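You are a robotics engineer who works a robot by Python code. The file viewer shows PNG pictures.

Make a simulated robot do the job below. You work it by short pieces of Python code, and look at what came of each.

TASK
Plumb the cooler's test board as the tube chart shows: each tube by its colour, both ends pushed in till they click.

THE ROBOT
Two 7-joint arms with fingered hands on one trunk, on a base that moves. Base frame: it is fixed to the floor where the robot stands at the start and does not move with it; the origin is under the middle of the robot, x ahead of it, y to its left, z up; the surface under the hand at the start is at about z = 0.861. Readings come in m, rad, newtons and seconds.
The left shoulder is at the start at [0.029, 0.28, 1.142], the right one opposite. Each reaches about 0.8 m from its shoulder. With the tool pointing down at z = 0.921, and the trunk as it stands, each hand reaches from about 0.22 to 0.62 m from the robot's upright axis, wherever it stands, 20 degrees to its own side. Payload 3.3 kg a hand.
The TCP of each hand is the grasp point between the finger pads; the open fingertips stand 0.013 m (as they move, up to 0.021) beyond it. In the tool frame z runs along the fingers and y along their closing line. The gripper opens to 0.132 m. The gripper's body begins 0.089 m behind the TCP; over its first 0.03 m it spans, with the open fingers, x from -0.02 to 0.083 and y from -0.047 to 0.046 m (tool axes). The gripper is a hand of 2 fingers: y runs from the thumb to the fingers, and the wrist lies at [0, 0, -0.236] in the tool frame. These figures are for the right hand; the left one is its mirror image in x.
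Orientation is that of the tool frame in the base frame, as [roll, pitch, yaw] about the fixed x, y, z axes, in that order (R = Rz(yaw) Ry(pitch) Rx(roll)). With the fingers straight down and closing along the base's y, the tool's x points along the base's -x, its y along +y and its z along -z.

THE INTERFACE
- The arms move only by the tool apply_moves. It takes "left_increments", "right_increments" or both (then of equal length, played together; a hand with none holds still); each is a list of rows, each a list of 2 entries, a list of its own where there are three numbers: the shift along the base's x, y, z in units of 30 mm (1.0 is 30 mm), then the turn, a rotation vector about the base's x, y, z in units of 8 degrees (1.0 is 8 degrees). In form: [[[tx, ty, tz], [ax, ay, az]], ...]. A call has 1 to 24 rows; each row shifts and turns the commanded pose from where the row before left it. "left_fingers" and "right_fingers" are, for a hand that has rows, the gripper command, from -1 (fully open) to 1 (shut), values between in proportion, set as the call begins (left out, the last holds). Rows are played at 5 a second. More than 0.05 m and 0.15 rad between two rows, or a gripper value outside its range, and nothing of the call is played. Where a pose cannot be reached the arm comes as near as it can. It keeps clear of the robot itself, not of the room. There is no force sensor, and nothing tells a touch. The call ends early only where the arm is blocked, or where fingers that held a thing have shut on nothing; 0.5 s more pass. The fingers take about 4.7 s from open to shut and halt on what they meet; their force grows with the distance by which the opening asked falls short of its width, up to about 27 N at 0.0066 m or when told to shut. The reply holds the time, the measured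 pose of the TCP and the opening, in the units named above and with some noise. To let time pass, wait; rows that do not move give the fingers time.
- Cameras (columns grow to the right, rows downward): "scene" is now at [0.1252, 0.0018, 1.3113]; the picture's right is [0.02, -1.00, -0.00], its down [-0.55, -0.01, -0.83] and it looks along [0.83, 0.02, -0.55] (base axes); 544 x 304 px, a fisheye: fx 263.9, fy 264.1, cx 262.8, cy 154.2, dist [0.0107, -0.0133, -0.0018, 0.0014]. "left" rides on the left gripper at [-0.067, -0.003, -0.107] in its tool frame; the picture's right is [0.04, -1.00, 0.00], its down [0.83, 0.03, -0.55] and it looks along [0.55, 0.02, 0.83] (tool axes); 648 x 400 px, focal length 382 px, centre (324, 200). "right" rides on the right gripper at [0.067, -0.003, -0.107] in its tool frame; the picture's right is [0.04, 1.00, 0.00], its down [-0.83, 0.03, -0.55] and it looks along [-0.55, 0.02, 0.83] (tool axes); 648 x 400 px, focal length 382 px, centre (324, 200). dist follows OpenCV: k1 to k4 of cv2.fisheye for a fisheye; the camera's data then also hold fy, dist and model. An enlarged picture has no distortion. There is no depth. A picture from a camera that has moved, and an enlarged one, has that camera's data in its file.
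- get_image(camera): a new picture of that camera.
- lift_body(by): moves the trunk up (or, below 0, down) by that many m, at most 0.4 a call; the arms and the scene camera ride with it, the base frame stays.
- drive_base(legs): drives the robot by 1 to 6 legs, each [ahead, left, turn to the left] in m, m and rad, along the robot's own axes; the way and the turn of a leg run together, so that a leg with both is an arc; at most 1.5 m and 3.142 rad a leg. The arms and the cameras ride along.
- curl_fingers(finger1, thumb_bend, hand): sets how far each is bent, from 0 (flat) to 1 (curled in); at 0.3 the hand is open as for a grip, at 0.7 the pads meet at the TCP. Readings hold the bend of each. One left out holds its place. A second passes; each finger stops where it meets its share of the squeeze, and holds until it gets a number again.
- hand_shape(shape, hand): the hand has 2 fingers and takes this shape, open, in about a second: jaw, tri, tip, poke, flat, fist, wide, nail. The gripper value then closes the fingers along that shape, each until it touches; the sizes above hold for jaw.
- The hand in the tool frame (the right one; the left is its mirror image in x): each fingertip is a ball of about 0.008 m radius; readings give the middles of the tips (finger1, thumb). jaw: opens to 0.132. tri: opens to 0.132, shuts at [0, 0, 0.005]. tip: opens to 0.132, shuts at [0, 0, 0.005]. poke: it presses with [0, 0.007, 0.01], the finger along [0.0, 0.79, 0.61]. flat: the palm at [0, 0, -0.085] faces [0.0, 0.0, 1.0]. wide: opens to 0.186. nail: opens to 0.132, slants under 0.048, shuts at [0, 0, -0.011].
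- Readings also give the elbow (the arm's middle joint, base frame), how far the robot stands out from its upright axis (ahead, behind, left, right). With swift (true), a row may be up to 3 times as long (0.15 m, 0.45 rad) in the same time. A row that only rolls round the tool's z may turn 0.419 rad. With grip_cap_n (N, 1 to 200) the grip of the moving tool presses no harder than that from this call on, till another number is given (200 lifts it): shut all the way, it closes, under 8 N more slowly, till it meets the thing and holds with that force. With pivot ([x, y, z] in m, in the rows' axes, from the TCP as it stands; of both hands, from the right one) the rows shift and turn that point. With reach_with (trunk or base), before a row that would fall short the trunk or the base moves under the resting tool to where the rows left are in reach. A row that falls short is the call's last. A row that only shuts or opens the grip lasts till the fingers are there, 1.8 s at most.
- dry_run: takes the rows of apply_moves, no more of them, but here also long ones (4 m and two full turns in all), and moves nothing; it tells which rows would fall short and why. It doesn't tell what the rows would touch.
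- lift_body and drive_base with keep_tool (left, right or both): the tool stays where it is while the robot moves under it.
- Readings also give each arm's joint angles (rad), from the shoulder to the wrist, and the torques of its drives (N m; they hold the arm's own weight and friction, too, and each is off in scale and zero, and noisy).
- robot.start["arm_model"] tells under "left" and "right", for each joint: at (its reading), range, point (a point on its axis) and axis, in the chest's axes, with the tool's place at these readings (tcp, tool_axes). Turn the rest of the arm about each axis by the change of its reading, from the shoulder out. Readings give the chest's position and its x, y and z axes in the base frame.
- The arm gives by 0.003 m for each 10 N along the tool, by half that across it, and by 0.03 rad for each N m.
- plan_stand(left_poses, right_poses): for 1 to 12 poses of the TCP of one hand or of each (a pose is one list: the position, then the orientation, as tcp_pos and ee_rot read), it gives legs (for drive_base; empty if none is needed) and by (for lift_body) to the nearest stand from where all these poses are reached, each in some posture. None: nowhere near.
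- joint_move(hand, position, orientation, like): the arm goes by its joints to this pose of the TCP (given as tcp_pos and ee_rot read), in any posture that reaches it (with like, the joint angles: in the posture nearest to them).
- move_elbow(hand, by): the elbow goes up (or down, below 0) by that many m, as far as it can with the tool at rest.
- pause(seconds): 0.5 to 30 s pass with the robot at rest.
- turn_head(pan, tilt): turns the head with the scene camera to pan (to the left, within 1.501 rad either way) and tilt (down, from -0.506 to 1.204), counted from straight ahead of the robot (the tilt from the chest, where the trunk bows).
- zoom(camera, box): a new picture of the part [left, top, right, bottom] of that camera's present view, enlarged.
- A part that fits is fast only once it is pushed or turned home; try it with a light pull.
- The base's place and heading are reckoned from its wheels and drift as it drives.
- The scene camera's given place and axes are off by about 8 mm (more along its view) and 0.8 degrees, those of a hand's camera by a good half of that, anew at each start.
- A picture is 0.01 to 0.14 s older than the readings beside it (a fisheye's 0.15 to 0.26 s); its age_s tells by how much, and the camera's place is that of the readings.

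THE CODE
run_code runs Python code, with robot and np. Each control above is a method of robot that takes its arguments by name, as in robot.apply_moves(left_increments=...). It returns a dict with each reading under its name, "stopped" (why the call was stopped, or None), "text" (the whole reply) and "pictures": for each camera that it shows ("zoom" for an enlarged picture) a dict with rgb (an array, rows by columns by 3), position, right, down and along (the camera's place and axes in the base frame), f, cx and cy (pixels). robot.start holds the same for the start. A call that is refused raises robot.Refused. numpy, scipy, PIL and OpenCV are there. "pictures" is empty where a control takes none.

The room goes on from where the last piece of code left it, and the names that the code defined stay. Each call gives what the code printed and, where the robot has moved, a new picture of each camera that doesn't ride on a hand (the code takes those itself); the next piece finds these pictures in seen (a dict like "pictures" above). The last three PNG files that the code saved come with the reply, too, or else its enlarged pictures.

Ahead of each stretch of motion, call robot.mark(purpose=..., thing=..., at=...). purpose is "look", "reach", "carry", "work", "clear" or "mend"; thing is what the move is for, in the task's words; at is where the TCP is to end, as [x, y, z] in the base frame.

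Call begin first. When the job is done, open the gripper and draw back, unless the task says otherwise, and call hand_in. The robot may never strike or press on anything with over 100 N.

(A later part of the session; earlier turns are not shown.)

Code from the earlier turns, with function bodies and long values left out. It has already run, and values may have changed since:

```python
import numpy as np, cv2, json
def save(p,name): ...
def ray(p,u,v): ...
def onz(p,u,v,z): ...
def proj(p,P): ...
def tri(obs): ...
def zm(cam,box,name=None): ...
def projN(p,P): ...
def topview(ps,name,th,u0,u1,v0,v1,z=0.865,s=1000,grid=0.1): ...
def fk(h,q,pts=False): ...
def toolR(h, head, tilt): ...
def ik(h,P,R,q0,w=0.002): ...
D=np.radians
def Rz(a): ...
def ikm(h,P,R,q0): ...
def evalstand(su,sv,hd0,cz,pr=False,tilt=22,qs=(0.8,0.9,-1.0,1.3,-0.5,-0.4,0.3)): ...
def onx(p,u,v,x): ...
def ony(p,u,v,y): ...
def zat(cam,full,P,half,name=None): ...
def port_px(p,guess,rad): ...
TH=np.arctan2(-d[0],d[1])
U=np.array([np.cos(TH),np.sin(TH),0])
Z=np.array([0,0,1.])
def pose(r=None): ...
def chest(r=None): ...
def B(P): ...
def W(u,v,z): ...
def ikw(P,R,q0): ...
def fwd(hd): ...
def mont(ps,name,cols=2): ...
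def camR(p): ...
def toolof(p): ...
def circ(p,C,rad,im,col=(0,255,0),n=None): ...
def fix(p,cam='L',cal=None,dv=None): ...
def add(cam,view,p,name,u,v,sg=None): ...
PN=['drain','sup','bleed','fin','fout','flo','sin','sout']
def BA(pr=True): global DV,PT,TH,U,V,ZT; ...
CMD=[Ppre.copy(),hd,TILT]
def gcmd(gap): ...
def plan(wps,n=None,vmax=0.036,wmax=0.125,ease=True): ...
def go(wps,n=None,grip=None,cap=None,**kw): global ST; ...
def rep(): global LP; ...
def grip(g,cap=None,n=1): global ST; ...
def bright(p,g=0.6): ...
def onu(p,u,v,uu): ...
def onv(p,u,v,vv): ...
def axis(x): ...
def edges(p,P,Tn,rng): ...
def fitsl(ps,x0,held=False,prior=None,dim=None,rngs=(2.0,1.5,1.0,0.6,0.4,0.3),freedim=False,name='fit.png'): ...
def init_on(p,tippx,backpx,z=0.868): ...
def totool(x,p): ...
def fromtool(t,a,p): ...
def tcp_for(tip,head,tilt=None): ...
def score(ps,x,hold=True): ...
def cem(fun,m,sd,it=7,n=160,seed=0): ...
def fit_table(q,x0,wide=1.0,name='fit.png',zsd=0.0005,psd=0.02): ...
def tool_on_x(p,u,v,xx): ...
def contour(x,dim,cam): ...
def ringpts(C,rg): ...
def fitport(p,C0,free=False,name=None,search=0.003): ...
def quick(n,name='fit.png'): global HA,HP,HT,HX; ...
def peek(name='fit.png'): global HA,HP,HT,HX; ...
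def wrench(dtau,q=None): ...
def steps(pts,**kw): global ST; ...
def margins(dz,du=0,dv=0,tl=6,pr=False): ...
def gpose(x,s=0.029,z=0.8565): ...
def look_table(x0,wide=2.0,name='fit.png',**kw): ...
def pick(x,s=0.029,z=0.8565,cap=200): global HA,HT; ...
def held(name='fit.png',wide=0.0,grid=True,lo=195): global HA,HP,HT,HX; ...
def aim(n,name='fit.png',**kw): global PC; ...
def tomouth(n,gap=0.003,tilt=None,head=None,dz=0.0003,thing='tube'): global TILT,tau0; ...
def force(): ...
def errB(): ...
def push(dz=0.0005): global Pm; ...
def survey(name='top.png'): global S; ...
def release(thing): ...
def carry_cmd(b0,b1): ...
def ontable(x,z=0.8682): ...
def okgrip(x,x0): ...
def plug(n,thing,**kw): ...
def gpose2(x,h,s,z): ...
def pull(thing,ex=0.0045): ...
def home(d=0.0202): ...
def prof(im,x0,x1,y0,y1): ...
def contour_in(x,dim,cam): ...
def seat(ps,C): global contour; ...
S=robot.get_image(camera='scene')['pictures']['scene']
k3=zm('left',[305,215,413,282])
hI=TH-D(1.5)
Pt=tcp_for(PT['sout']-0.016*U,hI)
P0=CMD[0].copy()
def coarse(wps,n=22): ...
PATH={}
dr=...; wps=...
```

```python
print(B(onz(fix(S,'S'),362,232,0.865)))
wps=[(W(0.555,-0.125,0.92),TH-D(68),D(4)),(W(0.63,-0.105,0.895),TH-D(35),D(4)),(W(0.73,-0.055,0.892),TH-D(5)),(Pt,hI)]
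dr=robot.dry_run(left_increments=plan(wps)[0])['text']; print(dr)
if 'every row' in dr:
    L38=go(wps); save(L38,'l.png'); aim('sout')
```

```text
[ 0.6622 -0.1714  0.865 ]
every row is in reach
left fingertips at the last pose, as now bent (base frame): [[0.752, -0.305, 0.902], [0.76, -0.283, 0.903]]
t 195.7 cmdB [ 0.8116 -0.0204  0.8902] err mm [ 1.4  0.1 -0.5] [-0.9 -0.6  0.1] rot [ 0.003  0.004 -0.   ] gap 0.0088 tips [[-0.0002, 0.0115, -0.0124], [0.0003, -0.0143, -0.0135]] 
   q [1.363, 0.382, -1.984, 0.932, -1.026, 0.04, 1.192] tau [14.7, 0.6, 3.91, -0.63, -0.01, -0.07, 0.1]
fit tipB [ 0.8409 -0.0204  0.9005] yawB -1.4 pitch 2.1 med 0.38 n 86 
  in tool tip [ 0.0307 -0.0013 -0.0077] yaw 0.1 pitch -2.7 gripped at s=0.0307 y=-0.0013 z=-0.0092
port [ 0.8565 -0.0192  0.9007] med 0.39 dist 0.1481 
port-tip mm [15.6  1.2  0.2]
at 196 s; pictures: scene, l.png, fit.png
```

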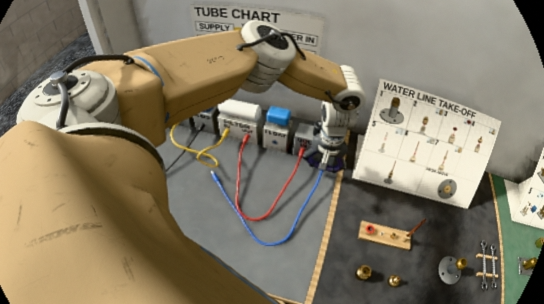

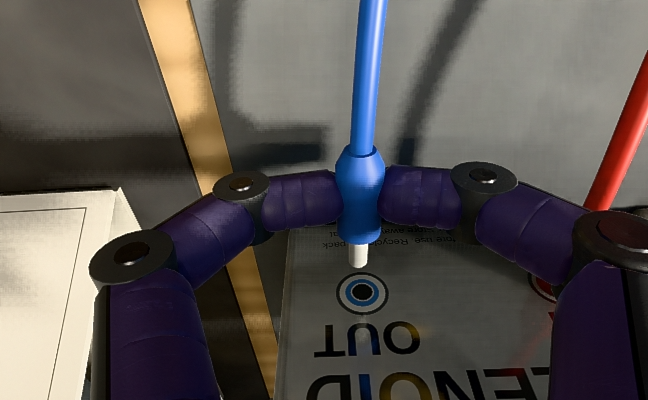

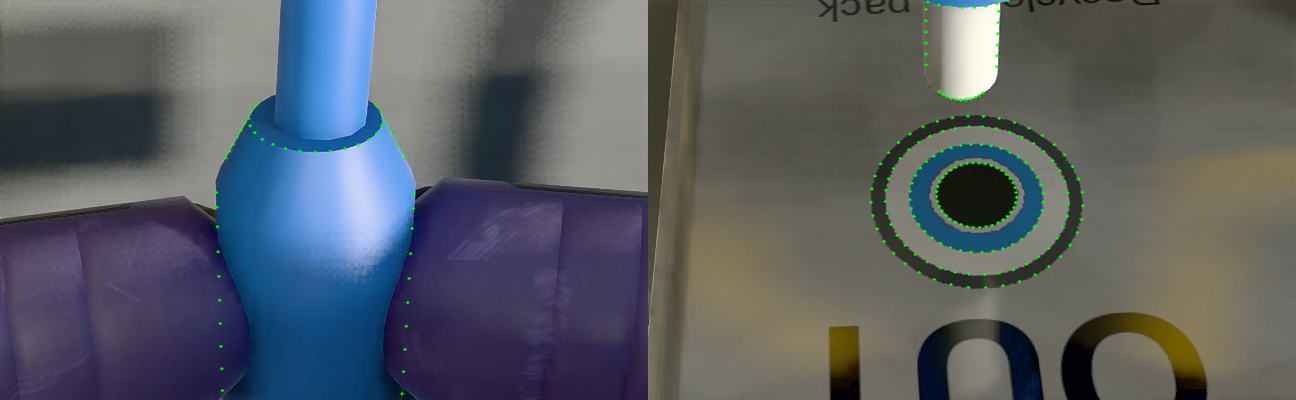

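```python
plug('sout','blue tube into SOLENOID OUT',tilt=D(4),head=TH-D(0.8))
```

```text
t 197.2 cmdB [ 0.8241 -0.0195  0.8909] err mm [ 1.3 -1.6  0.2] [ 0.6 -0.9  1.1] rot [0.003 0.001 0.001] gap 0.0088 tips [[-0.0002, 0.0115, -0.0124], [0.0003, -0.0143, -0.0135]] 
   q [1.356, 0.328, -2.011, 0.777, -1.03, 0.134, 1.131] tau [14.8, 0.29, 3.43, -0.97, 0.08, -0.09, 0.03]
fit tipB [ 0.8552 -0.0201  0.9015] yawB -1.7 pitch 1.6 med 0.73 n 86 
  in tool tip [ 0.031  -0.0006 -0.0073] yaw -1.0 pitch -2.4 gripped at s=0.0311 y=-0.0011 z=-0.0086
port [ 0.8567 -0.0191  0.9014] med 0.48 dist 0.1378 
port-tip mm [ 1.4  1.  -0.1]
t 199.8 cmdB [ 0.8295 -0.0186  0.8911] err mm [ 0.8 -1.7  0.3] [-0.  -1.7  0.6] rot [0.004 0.001 0.003] gap 0.0087 tips [[-0.0002, 0.0115, -0.0124], [0.0005, -0.0115, -0.0126]] 
   q [1.354, 0.314, -2.023, 0.731, -1.028, 0.161, 1.11] tau [14.92, 0.54, 2.8, -1.54, -0.12, -0.28, 0.05]
F [0.5395 1.0069 0.3026]
t 201.2 cmdB [ 0.8457 -0.0186  0.8911] err mm [-2.7 -2.4 -0.8] [-3.6 -1.4 -1.1] rot [ 0.005  0.004 -0.   ] gap 0.0087 tips [[-0.0002, 0.0115, -0.0124], [0.0005, -0.0115, -0.0126]] 
   q [1.328, 0.213, -2.115, 0.496, -1.011, 0.316, 1.042] tau [18.98, 2.56, 1.41, -4.97, 2.17, -2.02, 0.06]
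F [11.298  -1.5662 -0.8208] depth by arm 0.017561858683462484
t 202.0 cmdB [ 0.8381 -0.0186  0.8911] err mm [ 2.6 -0.4 -0.2] [ 3.4 -1.3 -1.6] rot [ 0.003 -0.003  0.002] gap 0.0087 tips [[-0.0002, 0.0115, -0.0124], [0.0005, -0.0115, -0.0126]] 
   q [1.342, 0.265, -2.053, 0.606, -1.023, 0.227, 1.061] tau [13.03, -0.31, 2.81, 0.01, -0.99, 0.73, 0.08]
F [-4.6226  1.6381  0.6492]
at 202 s; pictures: scene, p1.png, p2.png, p3.png
```

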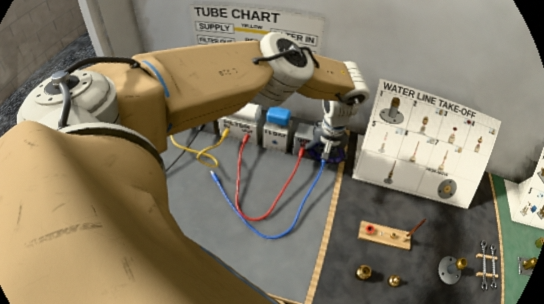

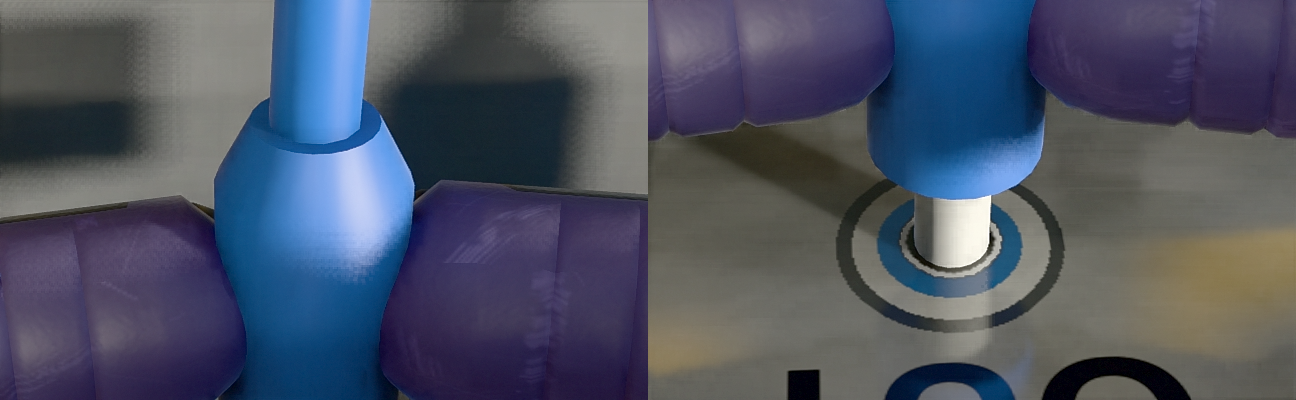

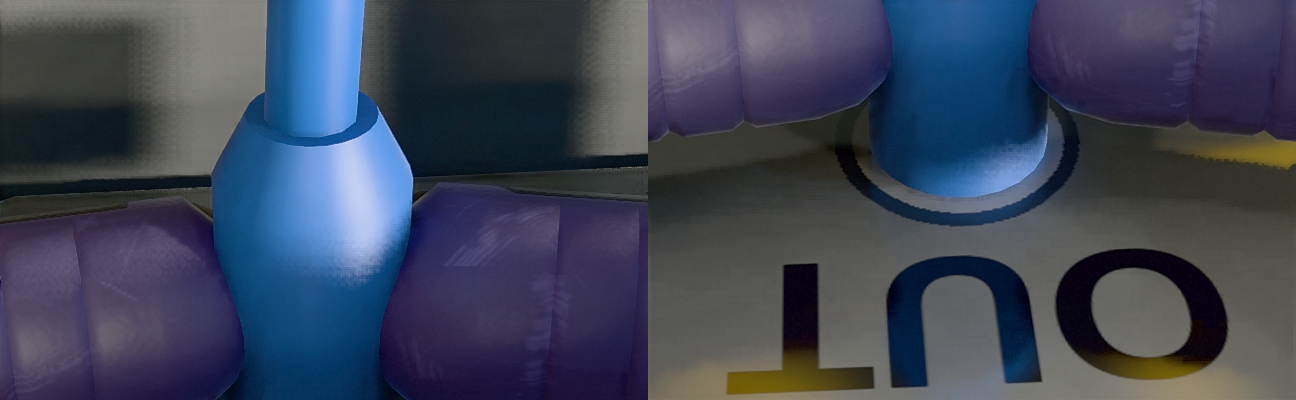

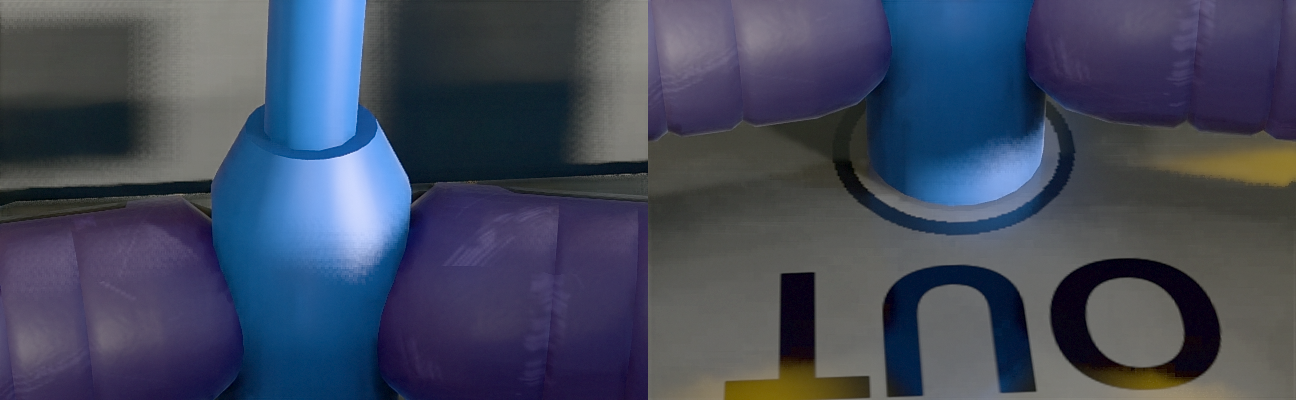

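```python
release('blue tube'); k4=zm('left',[305,215,413,282]); mont([bright(k) for k in (k3,k4)],'m.png')
zs=survey(); g7=fix(zat('scene',fix(S,'S'),W(0.67,0.22,0.868),48,'z.png'),'S')
```

```text
None
t 203.9 cmdB [ 0.8381 -0.0186  0.8911] err mm [-0.8  0.1  0.6] [-1.6  0.7 -0.8] rot [0.005 0.    0.003] gap 0.0274 tips [[0.0001, 0.0232, -0.0111], [0.0002, -0.0237, -0.0106]] 
   q [1.344, 0.283, -2.039, 0.639, -1.026, 0.208, 1.07] tau [14.82, 0.01, 2.46, -1.76, -0.05, 0.09, 0.02]
at 204 s; pictures: scene, m.png, top.png, z.png
```

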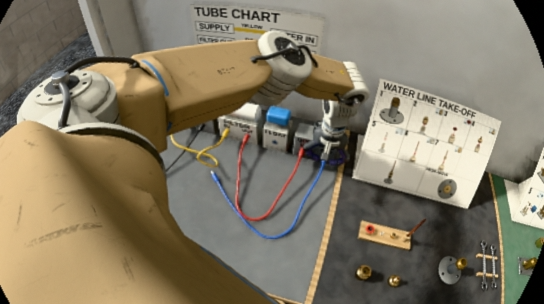

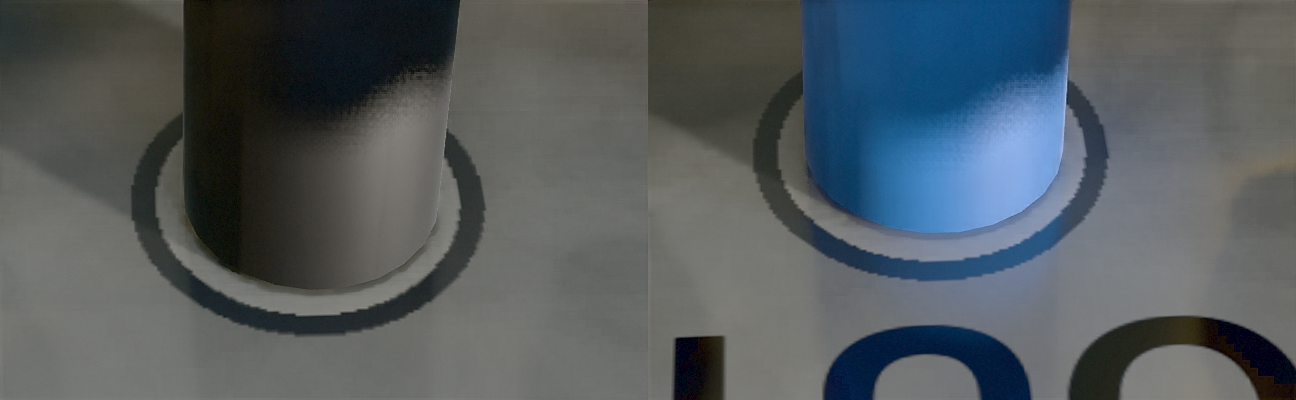

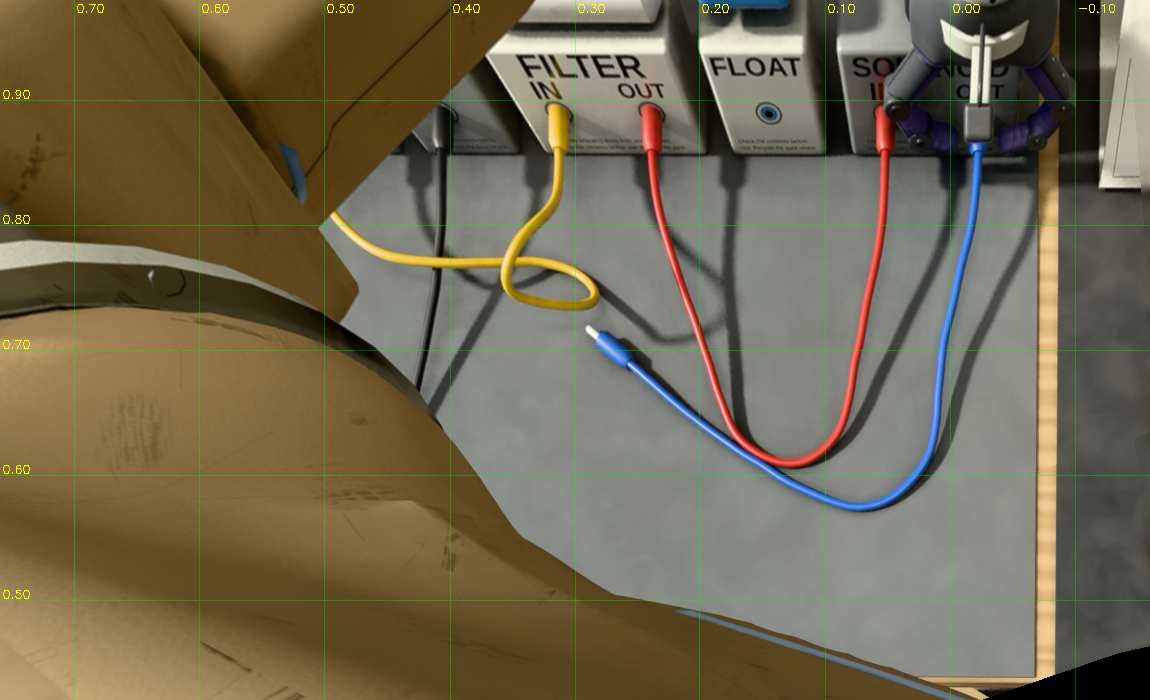

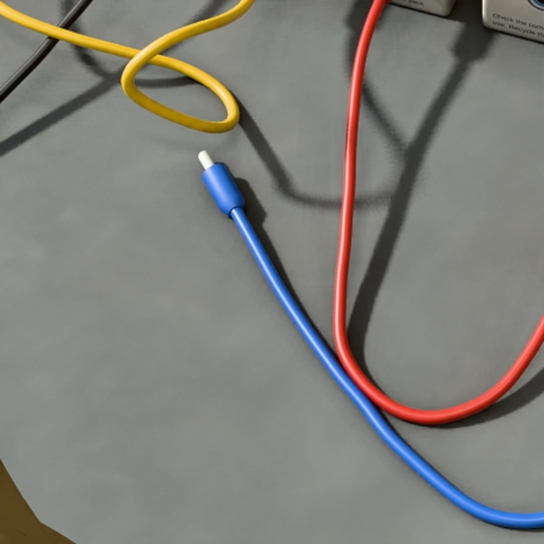

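```python
xl=init_on(g7,(203,157),(238,212)); print(B(xl[:3]),np.degrees(xl[3]-TH))
TILT=D(4); Pg=gpose(xl,s=0.031,z=0.888)
robot.mark(purpose='reach',thing='blue tube, other end',at=Pg.tolist())
L39=go([(CMD[0]-0.015*U+0.035*Z,CMD[1],D(4)),(W(0.72,0.17,0.928),TH+D(32)),(Pg,xl[3])]); save(L39,'l.png'); xl2=look_table(xl,3)
```

```text
[0.7158 0.2883 0.868 ] 51.584924020826705
t 207.2 cmdB [0.6974 0.2643 0.888 ] err mm [-0.9 -0.6 -0.6] [-0.7 -0.6 -0.9] rot [0.001 0.009 0.003] gap 0.0274 tips [[0.0001, 0.0232, -0.0111], [0.0002, -0.0237, -0.0106]] 
   q [1.166, 1.36, -1.876, 1.888, -0.942, -0.344, 1.95] tau [5.39, 3.22, 4.1, 0.95, -0.23, 0.03, 0.07]
fit tipB [0.7179 0.2922 0.867 ] yawB 49.6 pitch -0.1 med 0.33 n 103
at 207 s; pictures: scene, l.png, fit.png
```

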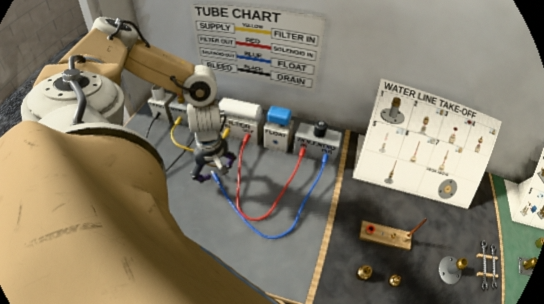

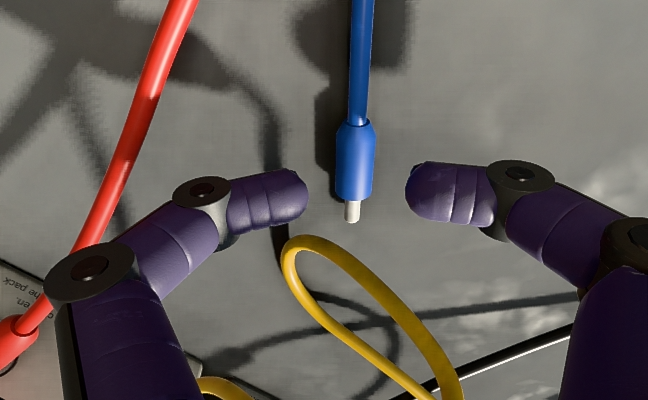

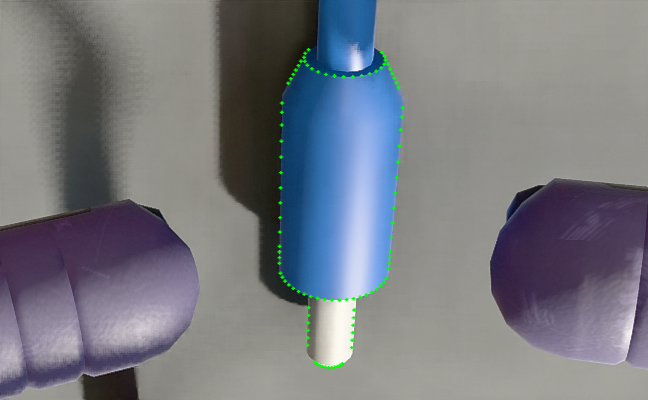

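```python
x=pick(ontable(xl2),s=0.0295)
if okgrip(x,xl2):
    TILT=D(5); hI=TH-D(1); PT['flo']=W(0.8588,0.139,0.9005)
    Pt=tcp_for(PT['flo']-0.016*U,hI)
    robot.mark(purpose='carry',thing='blue tube, other end',at=Pt.tolist())
    P0=CMD[0].copy()
    L40=go([(P0+0.012*Z-0.008*fwd(CMD[1]),CMD[1],D(4)),(W(0.68,0.225,0.915),TH+D(38),D(4)),(W(0.72,0.15,0.92),TH+D(12)),(Pt,hI)]); save(L40,'l.png'); aim('flo')
```

```text
t 208.7 cmdB [0.6998 0.2696 0.8565] err mm [ 0.3 -2.7  2.1] [-1.3 -1.9  2.7] rot [0.001 0.007 0.002] gap 0.0295 tips [[0.0004, 0.0229, -0.0114], [0.0, -0.0233, -0.0124]] 
   q [1.147, 1.302, -1.976, 1.785, -0.808, -0.328, 1.864] tau [4.22, 3.35, 2.52, 0.04, 0.02, -0.06, 0.02]
None
t 210.8 cmdB [0.6998 0.2696 0.8565] err mm [ 0.4 -0.9  0.2] [-1.1 -1.6  1.1] rot [-0.     0.008  0.   ] gap 0.012 tips [[0.0001, 0.0119, -0.0128], [0.0001, -0.011, -0.0141]] 
   q [1.141, 1.302, -1.976, 1.784, -0.799, -0.328, 1.861] tau [5.69, 3.74, 3.55, 1.12, 0.05, 0.11, 0.07]
fit tipB [0.7184 0.2903 0.8677] yawB 48.6 pitch 0.0 med 0.44 n 87 
  in tool tip [ 0.0303  0.0005 -0.0082] yaw -1.0 pitch -3.7 gripped at s=0.0304 y=-0.0000 z=-0.0101
t 213.5 cmdB [0.8134 0.14   0.8897] err mm [ 0.7 -0.7 -0.6] [-0.2  0.4  0.1] rot [-0.     0.001  0.003] gap 0.0109 tips [[0.0, 0.0133, -0.0122], [0.0002, -0.0118, -0.0135]] 
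   q [1.323, 0.916, -1.902, 1.367, -0.976, -0.122, 1.037] tau [10.4, 2.11, 4.63, 0.09, 0.01, -0.05, 0.07]
fit tipB [0.8428 0.1394 0.9001] yawB -1.2 pitch 2.0 med 0.38 n 87 
  in tool tip [ 0.0304  0.0005 -0.0076] yaw -0.4 pitch -3.0 gripped at s=0.0304 y=0.0003 z=-0.0092
port [0.8585 0.139  0.9007] med 0.33 dist 0.1475 
port-tip mm [15.7 -0.4  0.7]
at 214 s; pictures: scene, l.png, fit.png
```

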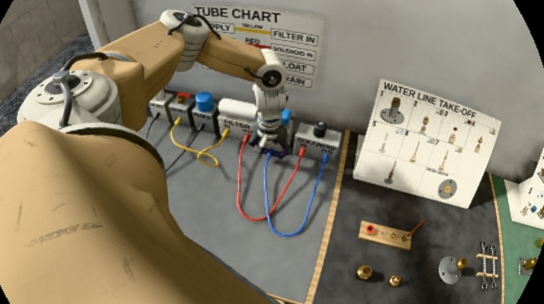

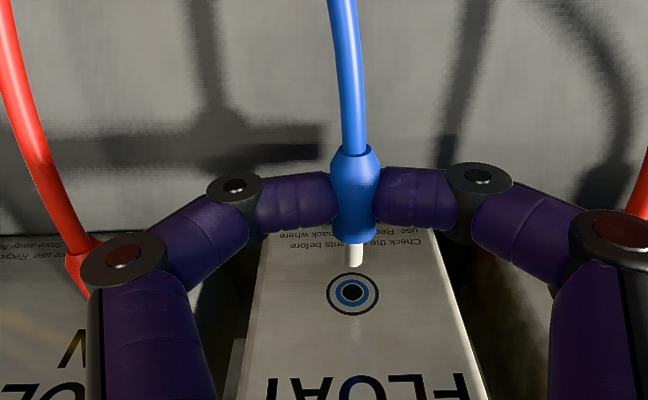

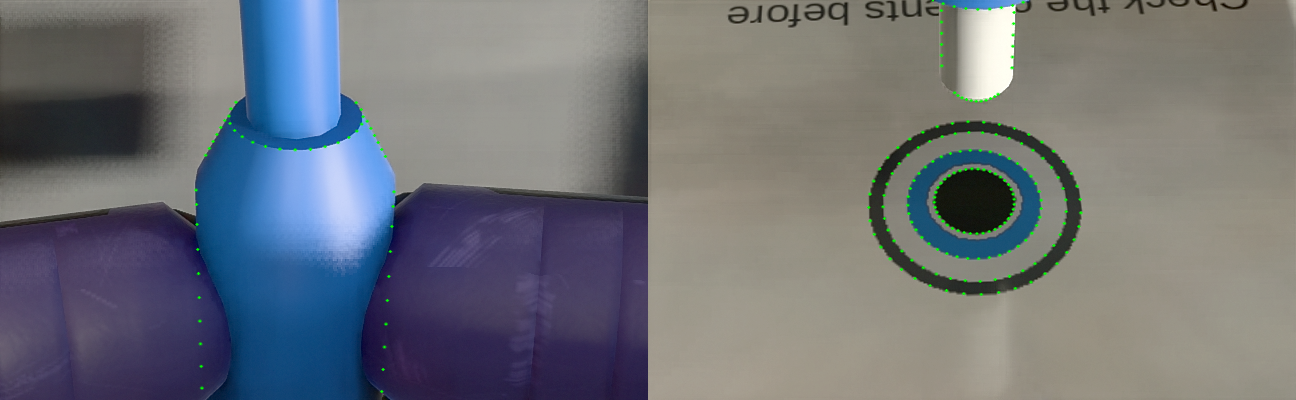

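```python
plug('flo','blue tube into FLOAT',tilt=D(5),head=TH-D(0.6))
```

```text
t 215.0 cmdB [0.8261 0.1394 0.8904] err mm [ 1.1 -1.1  0.1] [-0.3 -2.   0.8] rot [ 0.     0.    -0.002] gap 0.0109 tips [[0.0, 0.0133, -0.0122], [0.0002, -0.0118, -0.0135]] 
   q [1.326, 0.888, -1.902, 1.292, -0.977, -0.087, 1.002] tau [11.22, 1.35, 4.45, -0.45, -0.09, 0.02, 0.02]
fit tipB [0.8554 0.1368 0.9014] yawB -0.8 pitch 2.1 med 0.27 n 87 
  in tool tip [ 0.0304  0.0003 -0.0076] yaw -0.1 pitch -2.9 gripped at s=0.0304 y=0.0003 z=-0.0091
port [0.8578 0.1378 0.9015] med 0.40 dist 0.1378 
port-tip mm [2.4 1.  0.1]
t 216.8 cmdB [0.8325 0.1405 0.8908] err mm [-0.8  0.4  0.7] [-0.7 -0.1 -0.3] rot [-0.001 -0.    -0.004] gap 0.0107 tips [[0.0, 0.0133, -0.0122], [0.0002, -0.0118, -0.0135]] 
   q [1.328, 0.883, -1.902, 1.264, -0.977, -0.072, 0.983] tau [11.02, 2.98, 3.98, -1.17, -0.13, -0.26, 0.05]
F [ 1.2079  1.0257 -1.0188]
t 218.0 cmdB [0.8487 0.1405 0.8908] err mm [-2.8 -0.7 -0.4] [-4.3 -0.3  1. ] rot [ 0.003  0.005 -0.001] gap 0.0107 tips [[0.0, 0.0133, -0.0122], [0.0002, -0.0118, -0.0135]] 
   q [1.328, 0.838, -1.909, 1.145, -0.979, -0.012, 0.932] tau [14.97, 4.55, 4.61, -4.0, 1.37, -2.29, 0.1]
F [10.8894  2.1187 -0.5717] depth by arm 0.01715345703908065
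t 218.9 cmdB [0.8407 0.1405 0.8908] err mm [ 3.4 -0.6  0.8] [ 2.  -1.4  1.2] rot [-0.     0.001  0.002] gap 0.0104 tips [[0.0, 0.0133, -0.0122], [0.0002, -0.0118, -0.0135]] 
   q [1.328, 0.86, -1.901, 1.192, -0.979, -0.04, 0.953] tau [9.42, 2.92, 2.72, 0.45, -1.68, 0.48, 0.09]
F [-4.8638  3.1317  1.7971]
at 219 s; pictures: scene, p1.png, p2.png, p3.png
```

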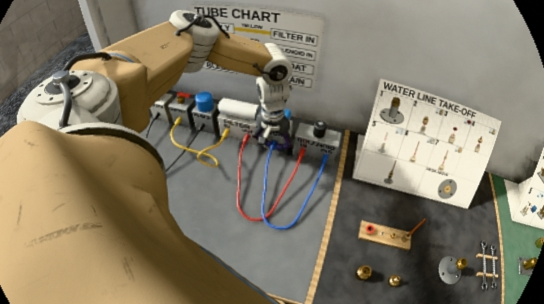

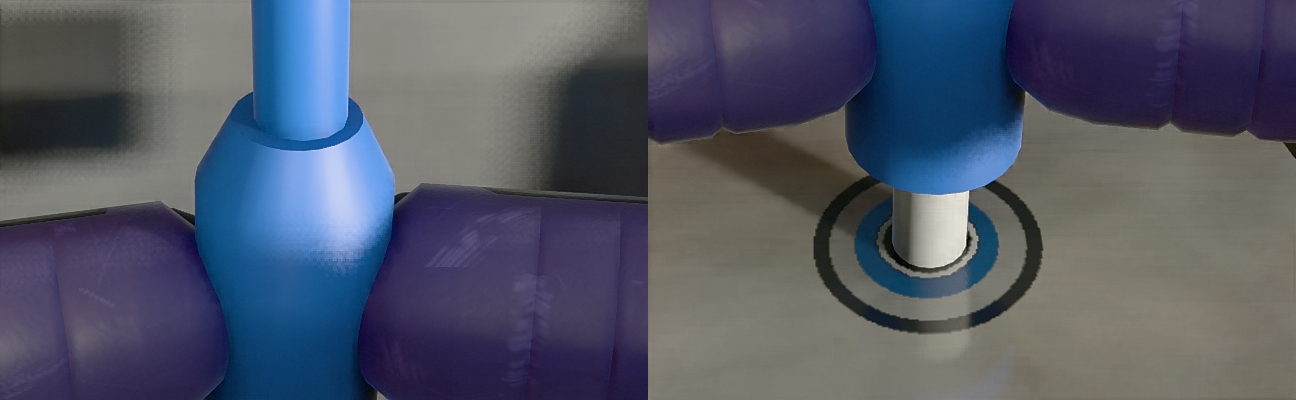

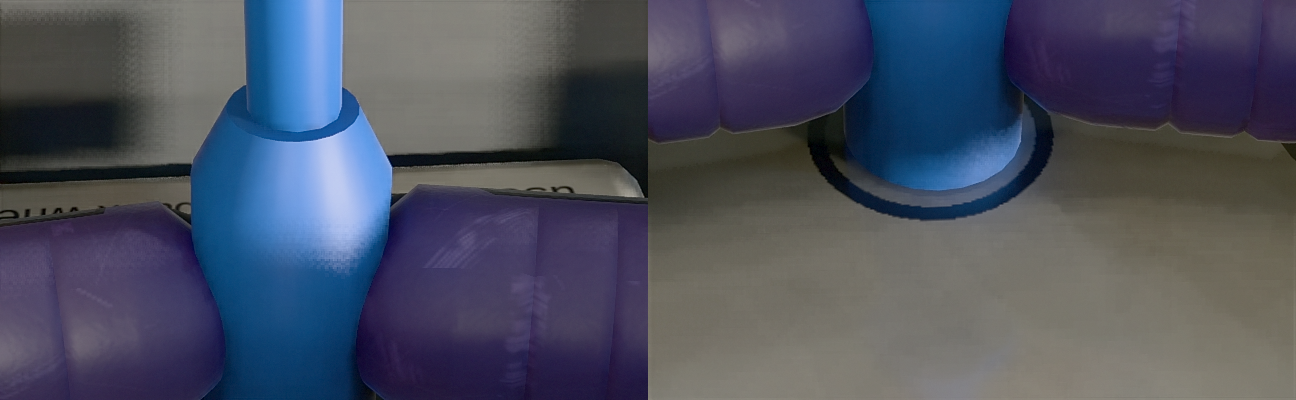

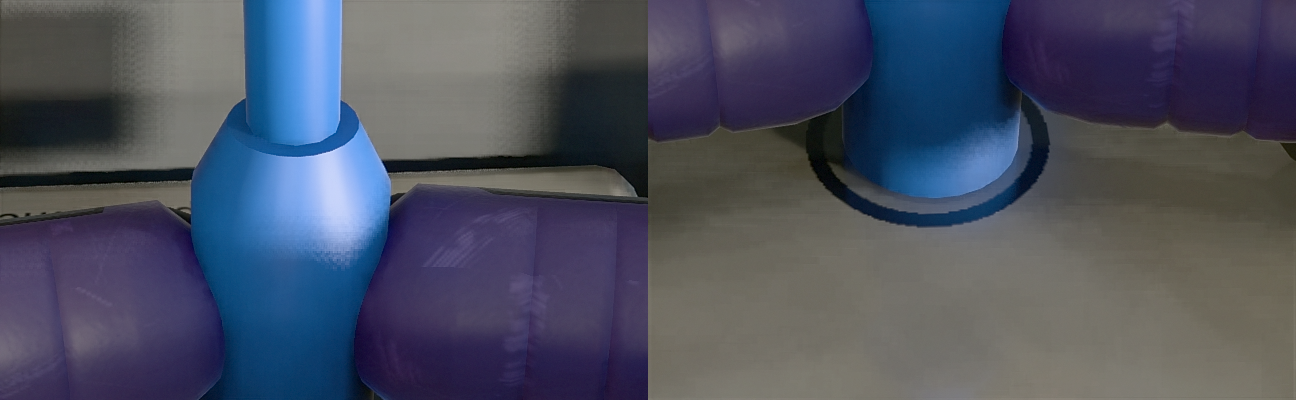

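```python
release('blue tube'); k5=zm('left',[300,215,408,282]); mont([bright(k) for k in (k4,k5)],'m.png')
Pe=W(0.66,0.42,0.99)
wps=[(CMD[0]-0.015*U+0.05*Z,CMD[1],D(6)),(W(0.75,0.22,0.995),TH,D(9)),(Pe,TH,D(12))]
dr=robot.dry_run(left_increments=plan(wps,n=18)[0])['text']; print(dr)
if 'every row' in dr:
    robot.mark(purpose='clear',thing='blue tube',at=Pe.tolist())
    L41=go(wps,n=18,grip=-1.0); save(L41,'l.png')
```

```text
None
t 220.0 cmdB [0.8407 0.1405 0.8908] err mm [ 0.5  0.9 -0.2] [-1.   1.2  0. ] rot [-0.     0.001  0.005] gap 0.0282 tips [[0.0011, 0.0218, -0.0113], [-0.0002, -0.0225, -0.0114]] 
   q [1.326, 0.864, -1.901, 1.199, -0.981, -0.042, 0.956] tau [11.58, 2.12, 4.41, -0.15, -0.06, -0.06, 0.09]
every row is in reach
left fingertips at the last pose, as now bent (base frame): [[0.755, 0.15, 1.001], [0.77, 0.192, 1.001]]
t 224.4 cmdB [0.66 0.42 0.99] err mm [-1.1  0.5 -0.2] [-2.5  0.2  0.8] rot [0.005 0.003 0.002] gap 0.131 tips [[-0.0002, 0.0741, 0.0055], [0.0003, -0.0741, 0.004]] 
   q [1.552, 2.206, -1.895, 2.098, -1.077, -0.253, 0.419] tau [-2.84, 0.23, 5.1, 0.8, 0.17, -0.05, 0.07]
at 224 s; pictures: scene, m.png, l.png
```

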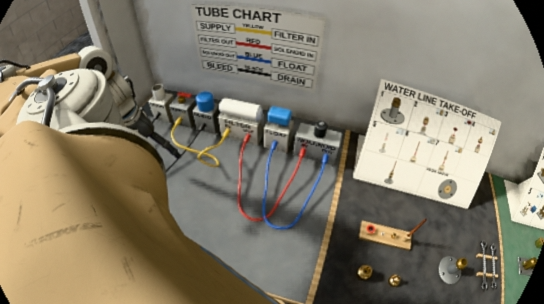

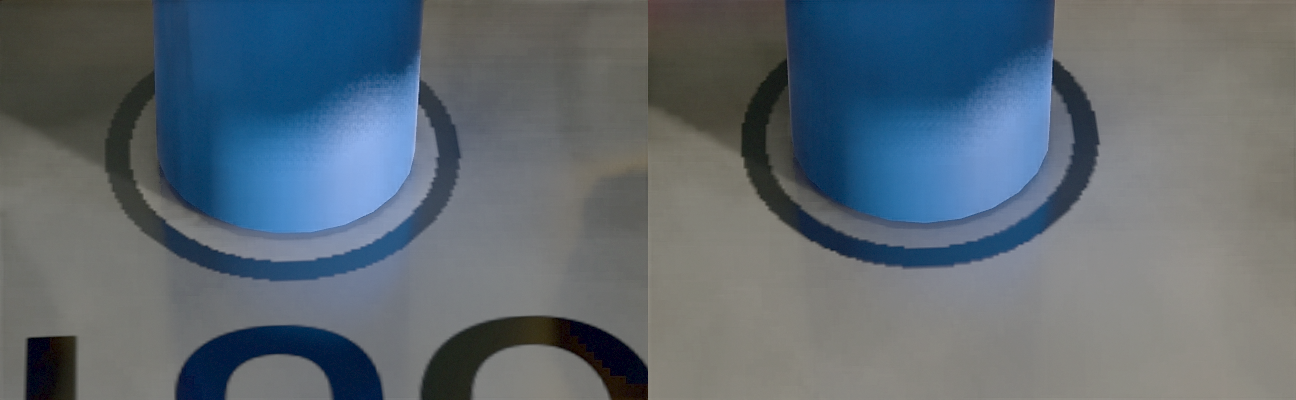

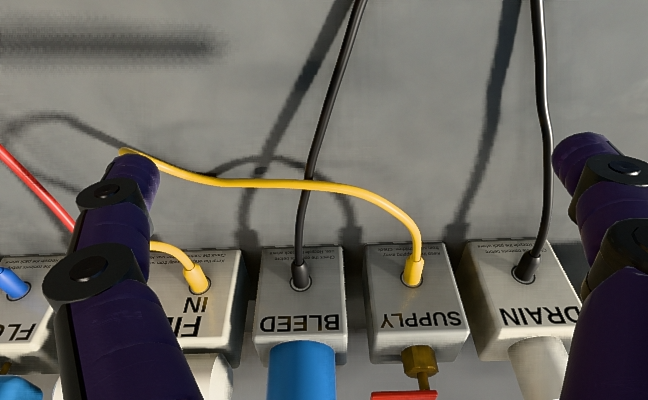

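```python
ims=[]
for n in ('drain','sup','bleed','fin'):
    p=zat('left',fix(LP),PT[n],33); c=proj(fix(p),PT[n]).astype(int)
    ims.append(cv2.resize(bright(p,0.75)[c[1]-90:c[1]+90,c[0]-130:c[0]+130],None,fx=2.2,fy=2.2,interpolation=cv2.INTER_CUBIC))
mont(ims,'m.png')
S=robot.get_image(camera='scene')['pictures']['scene']; ims=[]
for n in PN:
    p=zat('scene',fix(S,'S'),PT[n],42); c=proj(fix(p,'S'),PT[n]).astype(int)
    ims.append(cv2.resize(bright(p,0.75)[c[1]-30:c[1]+50,c[0]-45:c[0]+35],None,fx=4,fy=4,interpolation=cv2.INTER_CUBIC))
mont(ims,'s.png',4)
mont([zm('scene',[125,5,365,245]),zm('scene',[340,70,544,304])],'z.png')
```

```text
at 224 s; pictures: m.png, s.png, z.png
```

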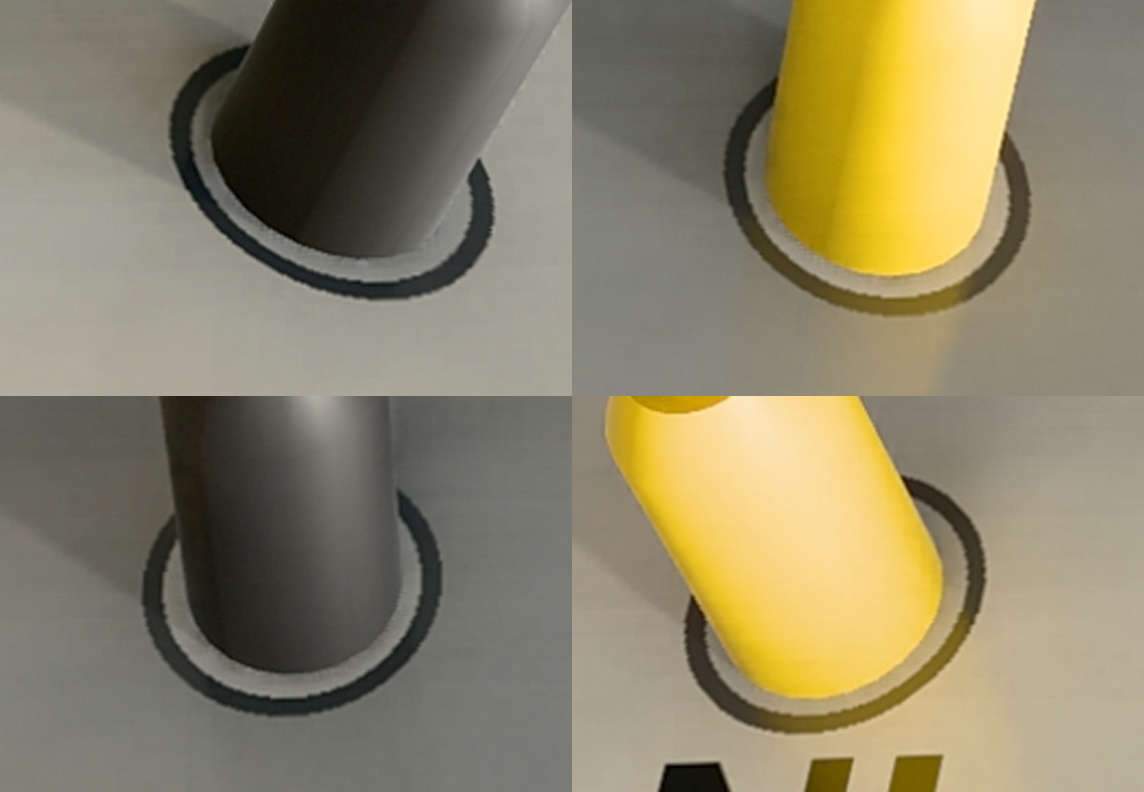

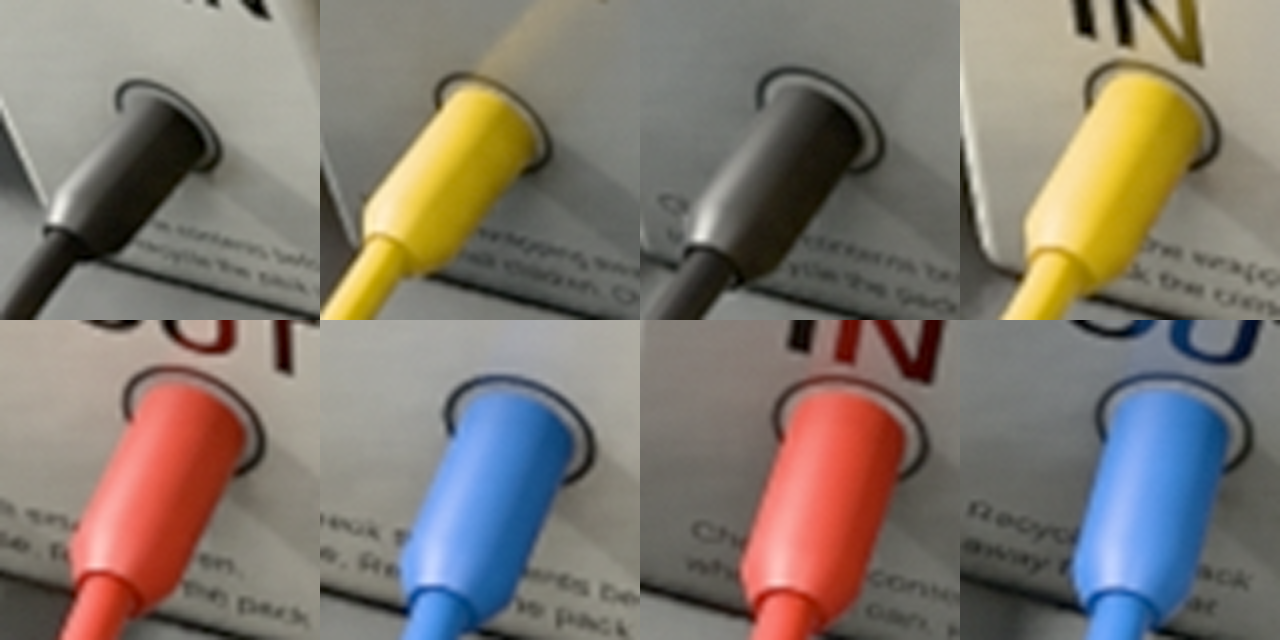

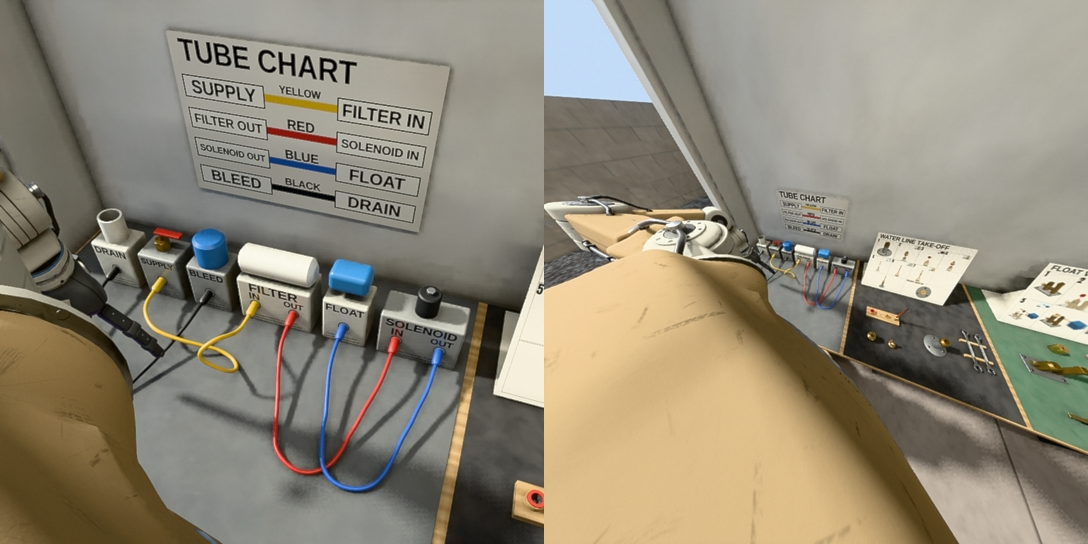

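```python
Pe=W(0.66,0.45,1.06); wps=[(Pe,TH,D(12))]
dr=robot.dry_run(left_increments=plan(wps)[0])['text']; print(dr)
robot.mark(purpose='clear',thing='tubes',at=Pe.tolist())
if 'every row' in dr: go(wps)
else: ST=robot.lift_body(by=0.07); print(ST['stopped'])
z_=zm('scene',[125,40,355,250],'z.png')
```

```text
every row is in reach
left fingertips at the last pose, as now bent (base frame): [[0.751, 0.129, 1.055], [0.8, 0.268, 1.056]]
t 225.9 cmdB [0.66 0.45 1.06] err mm [0.2 1.  0.5] [-1.5 -0.3  0. ] rot [0.007 0.004 0.002] gap 0.131 tips [[-0.0002, 0.0741, 0.0055], [0.0003, -0.0741, 0.004]] 
   q [1.381, 2.29, -1.543, 2.093, -1.216, -0.037, 0.403] tau [-3.54, 2.08, 5.53, -0.19, 0.1, -0.12, 0.07]
at 226 s; pictures: scene, z.png
```

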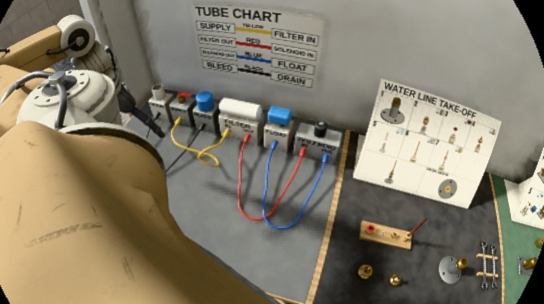

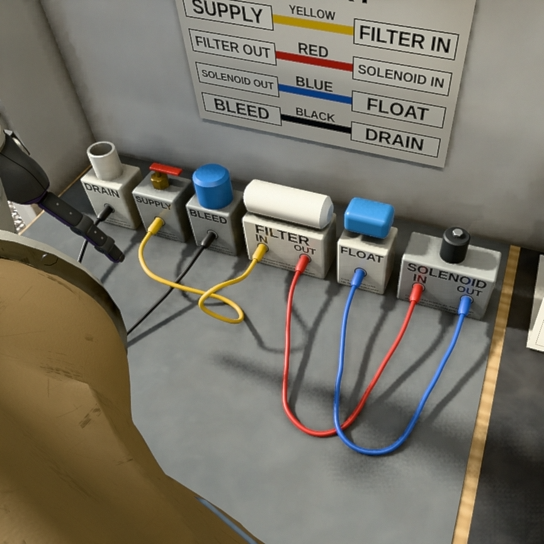

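Request:
hand_in()

```text
Handed in.
```

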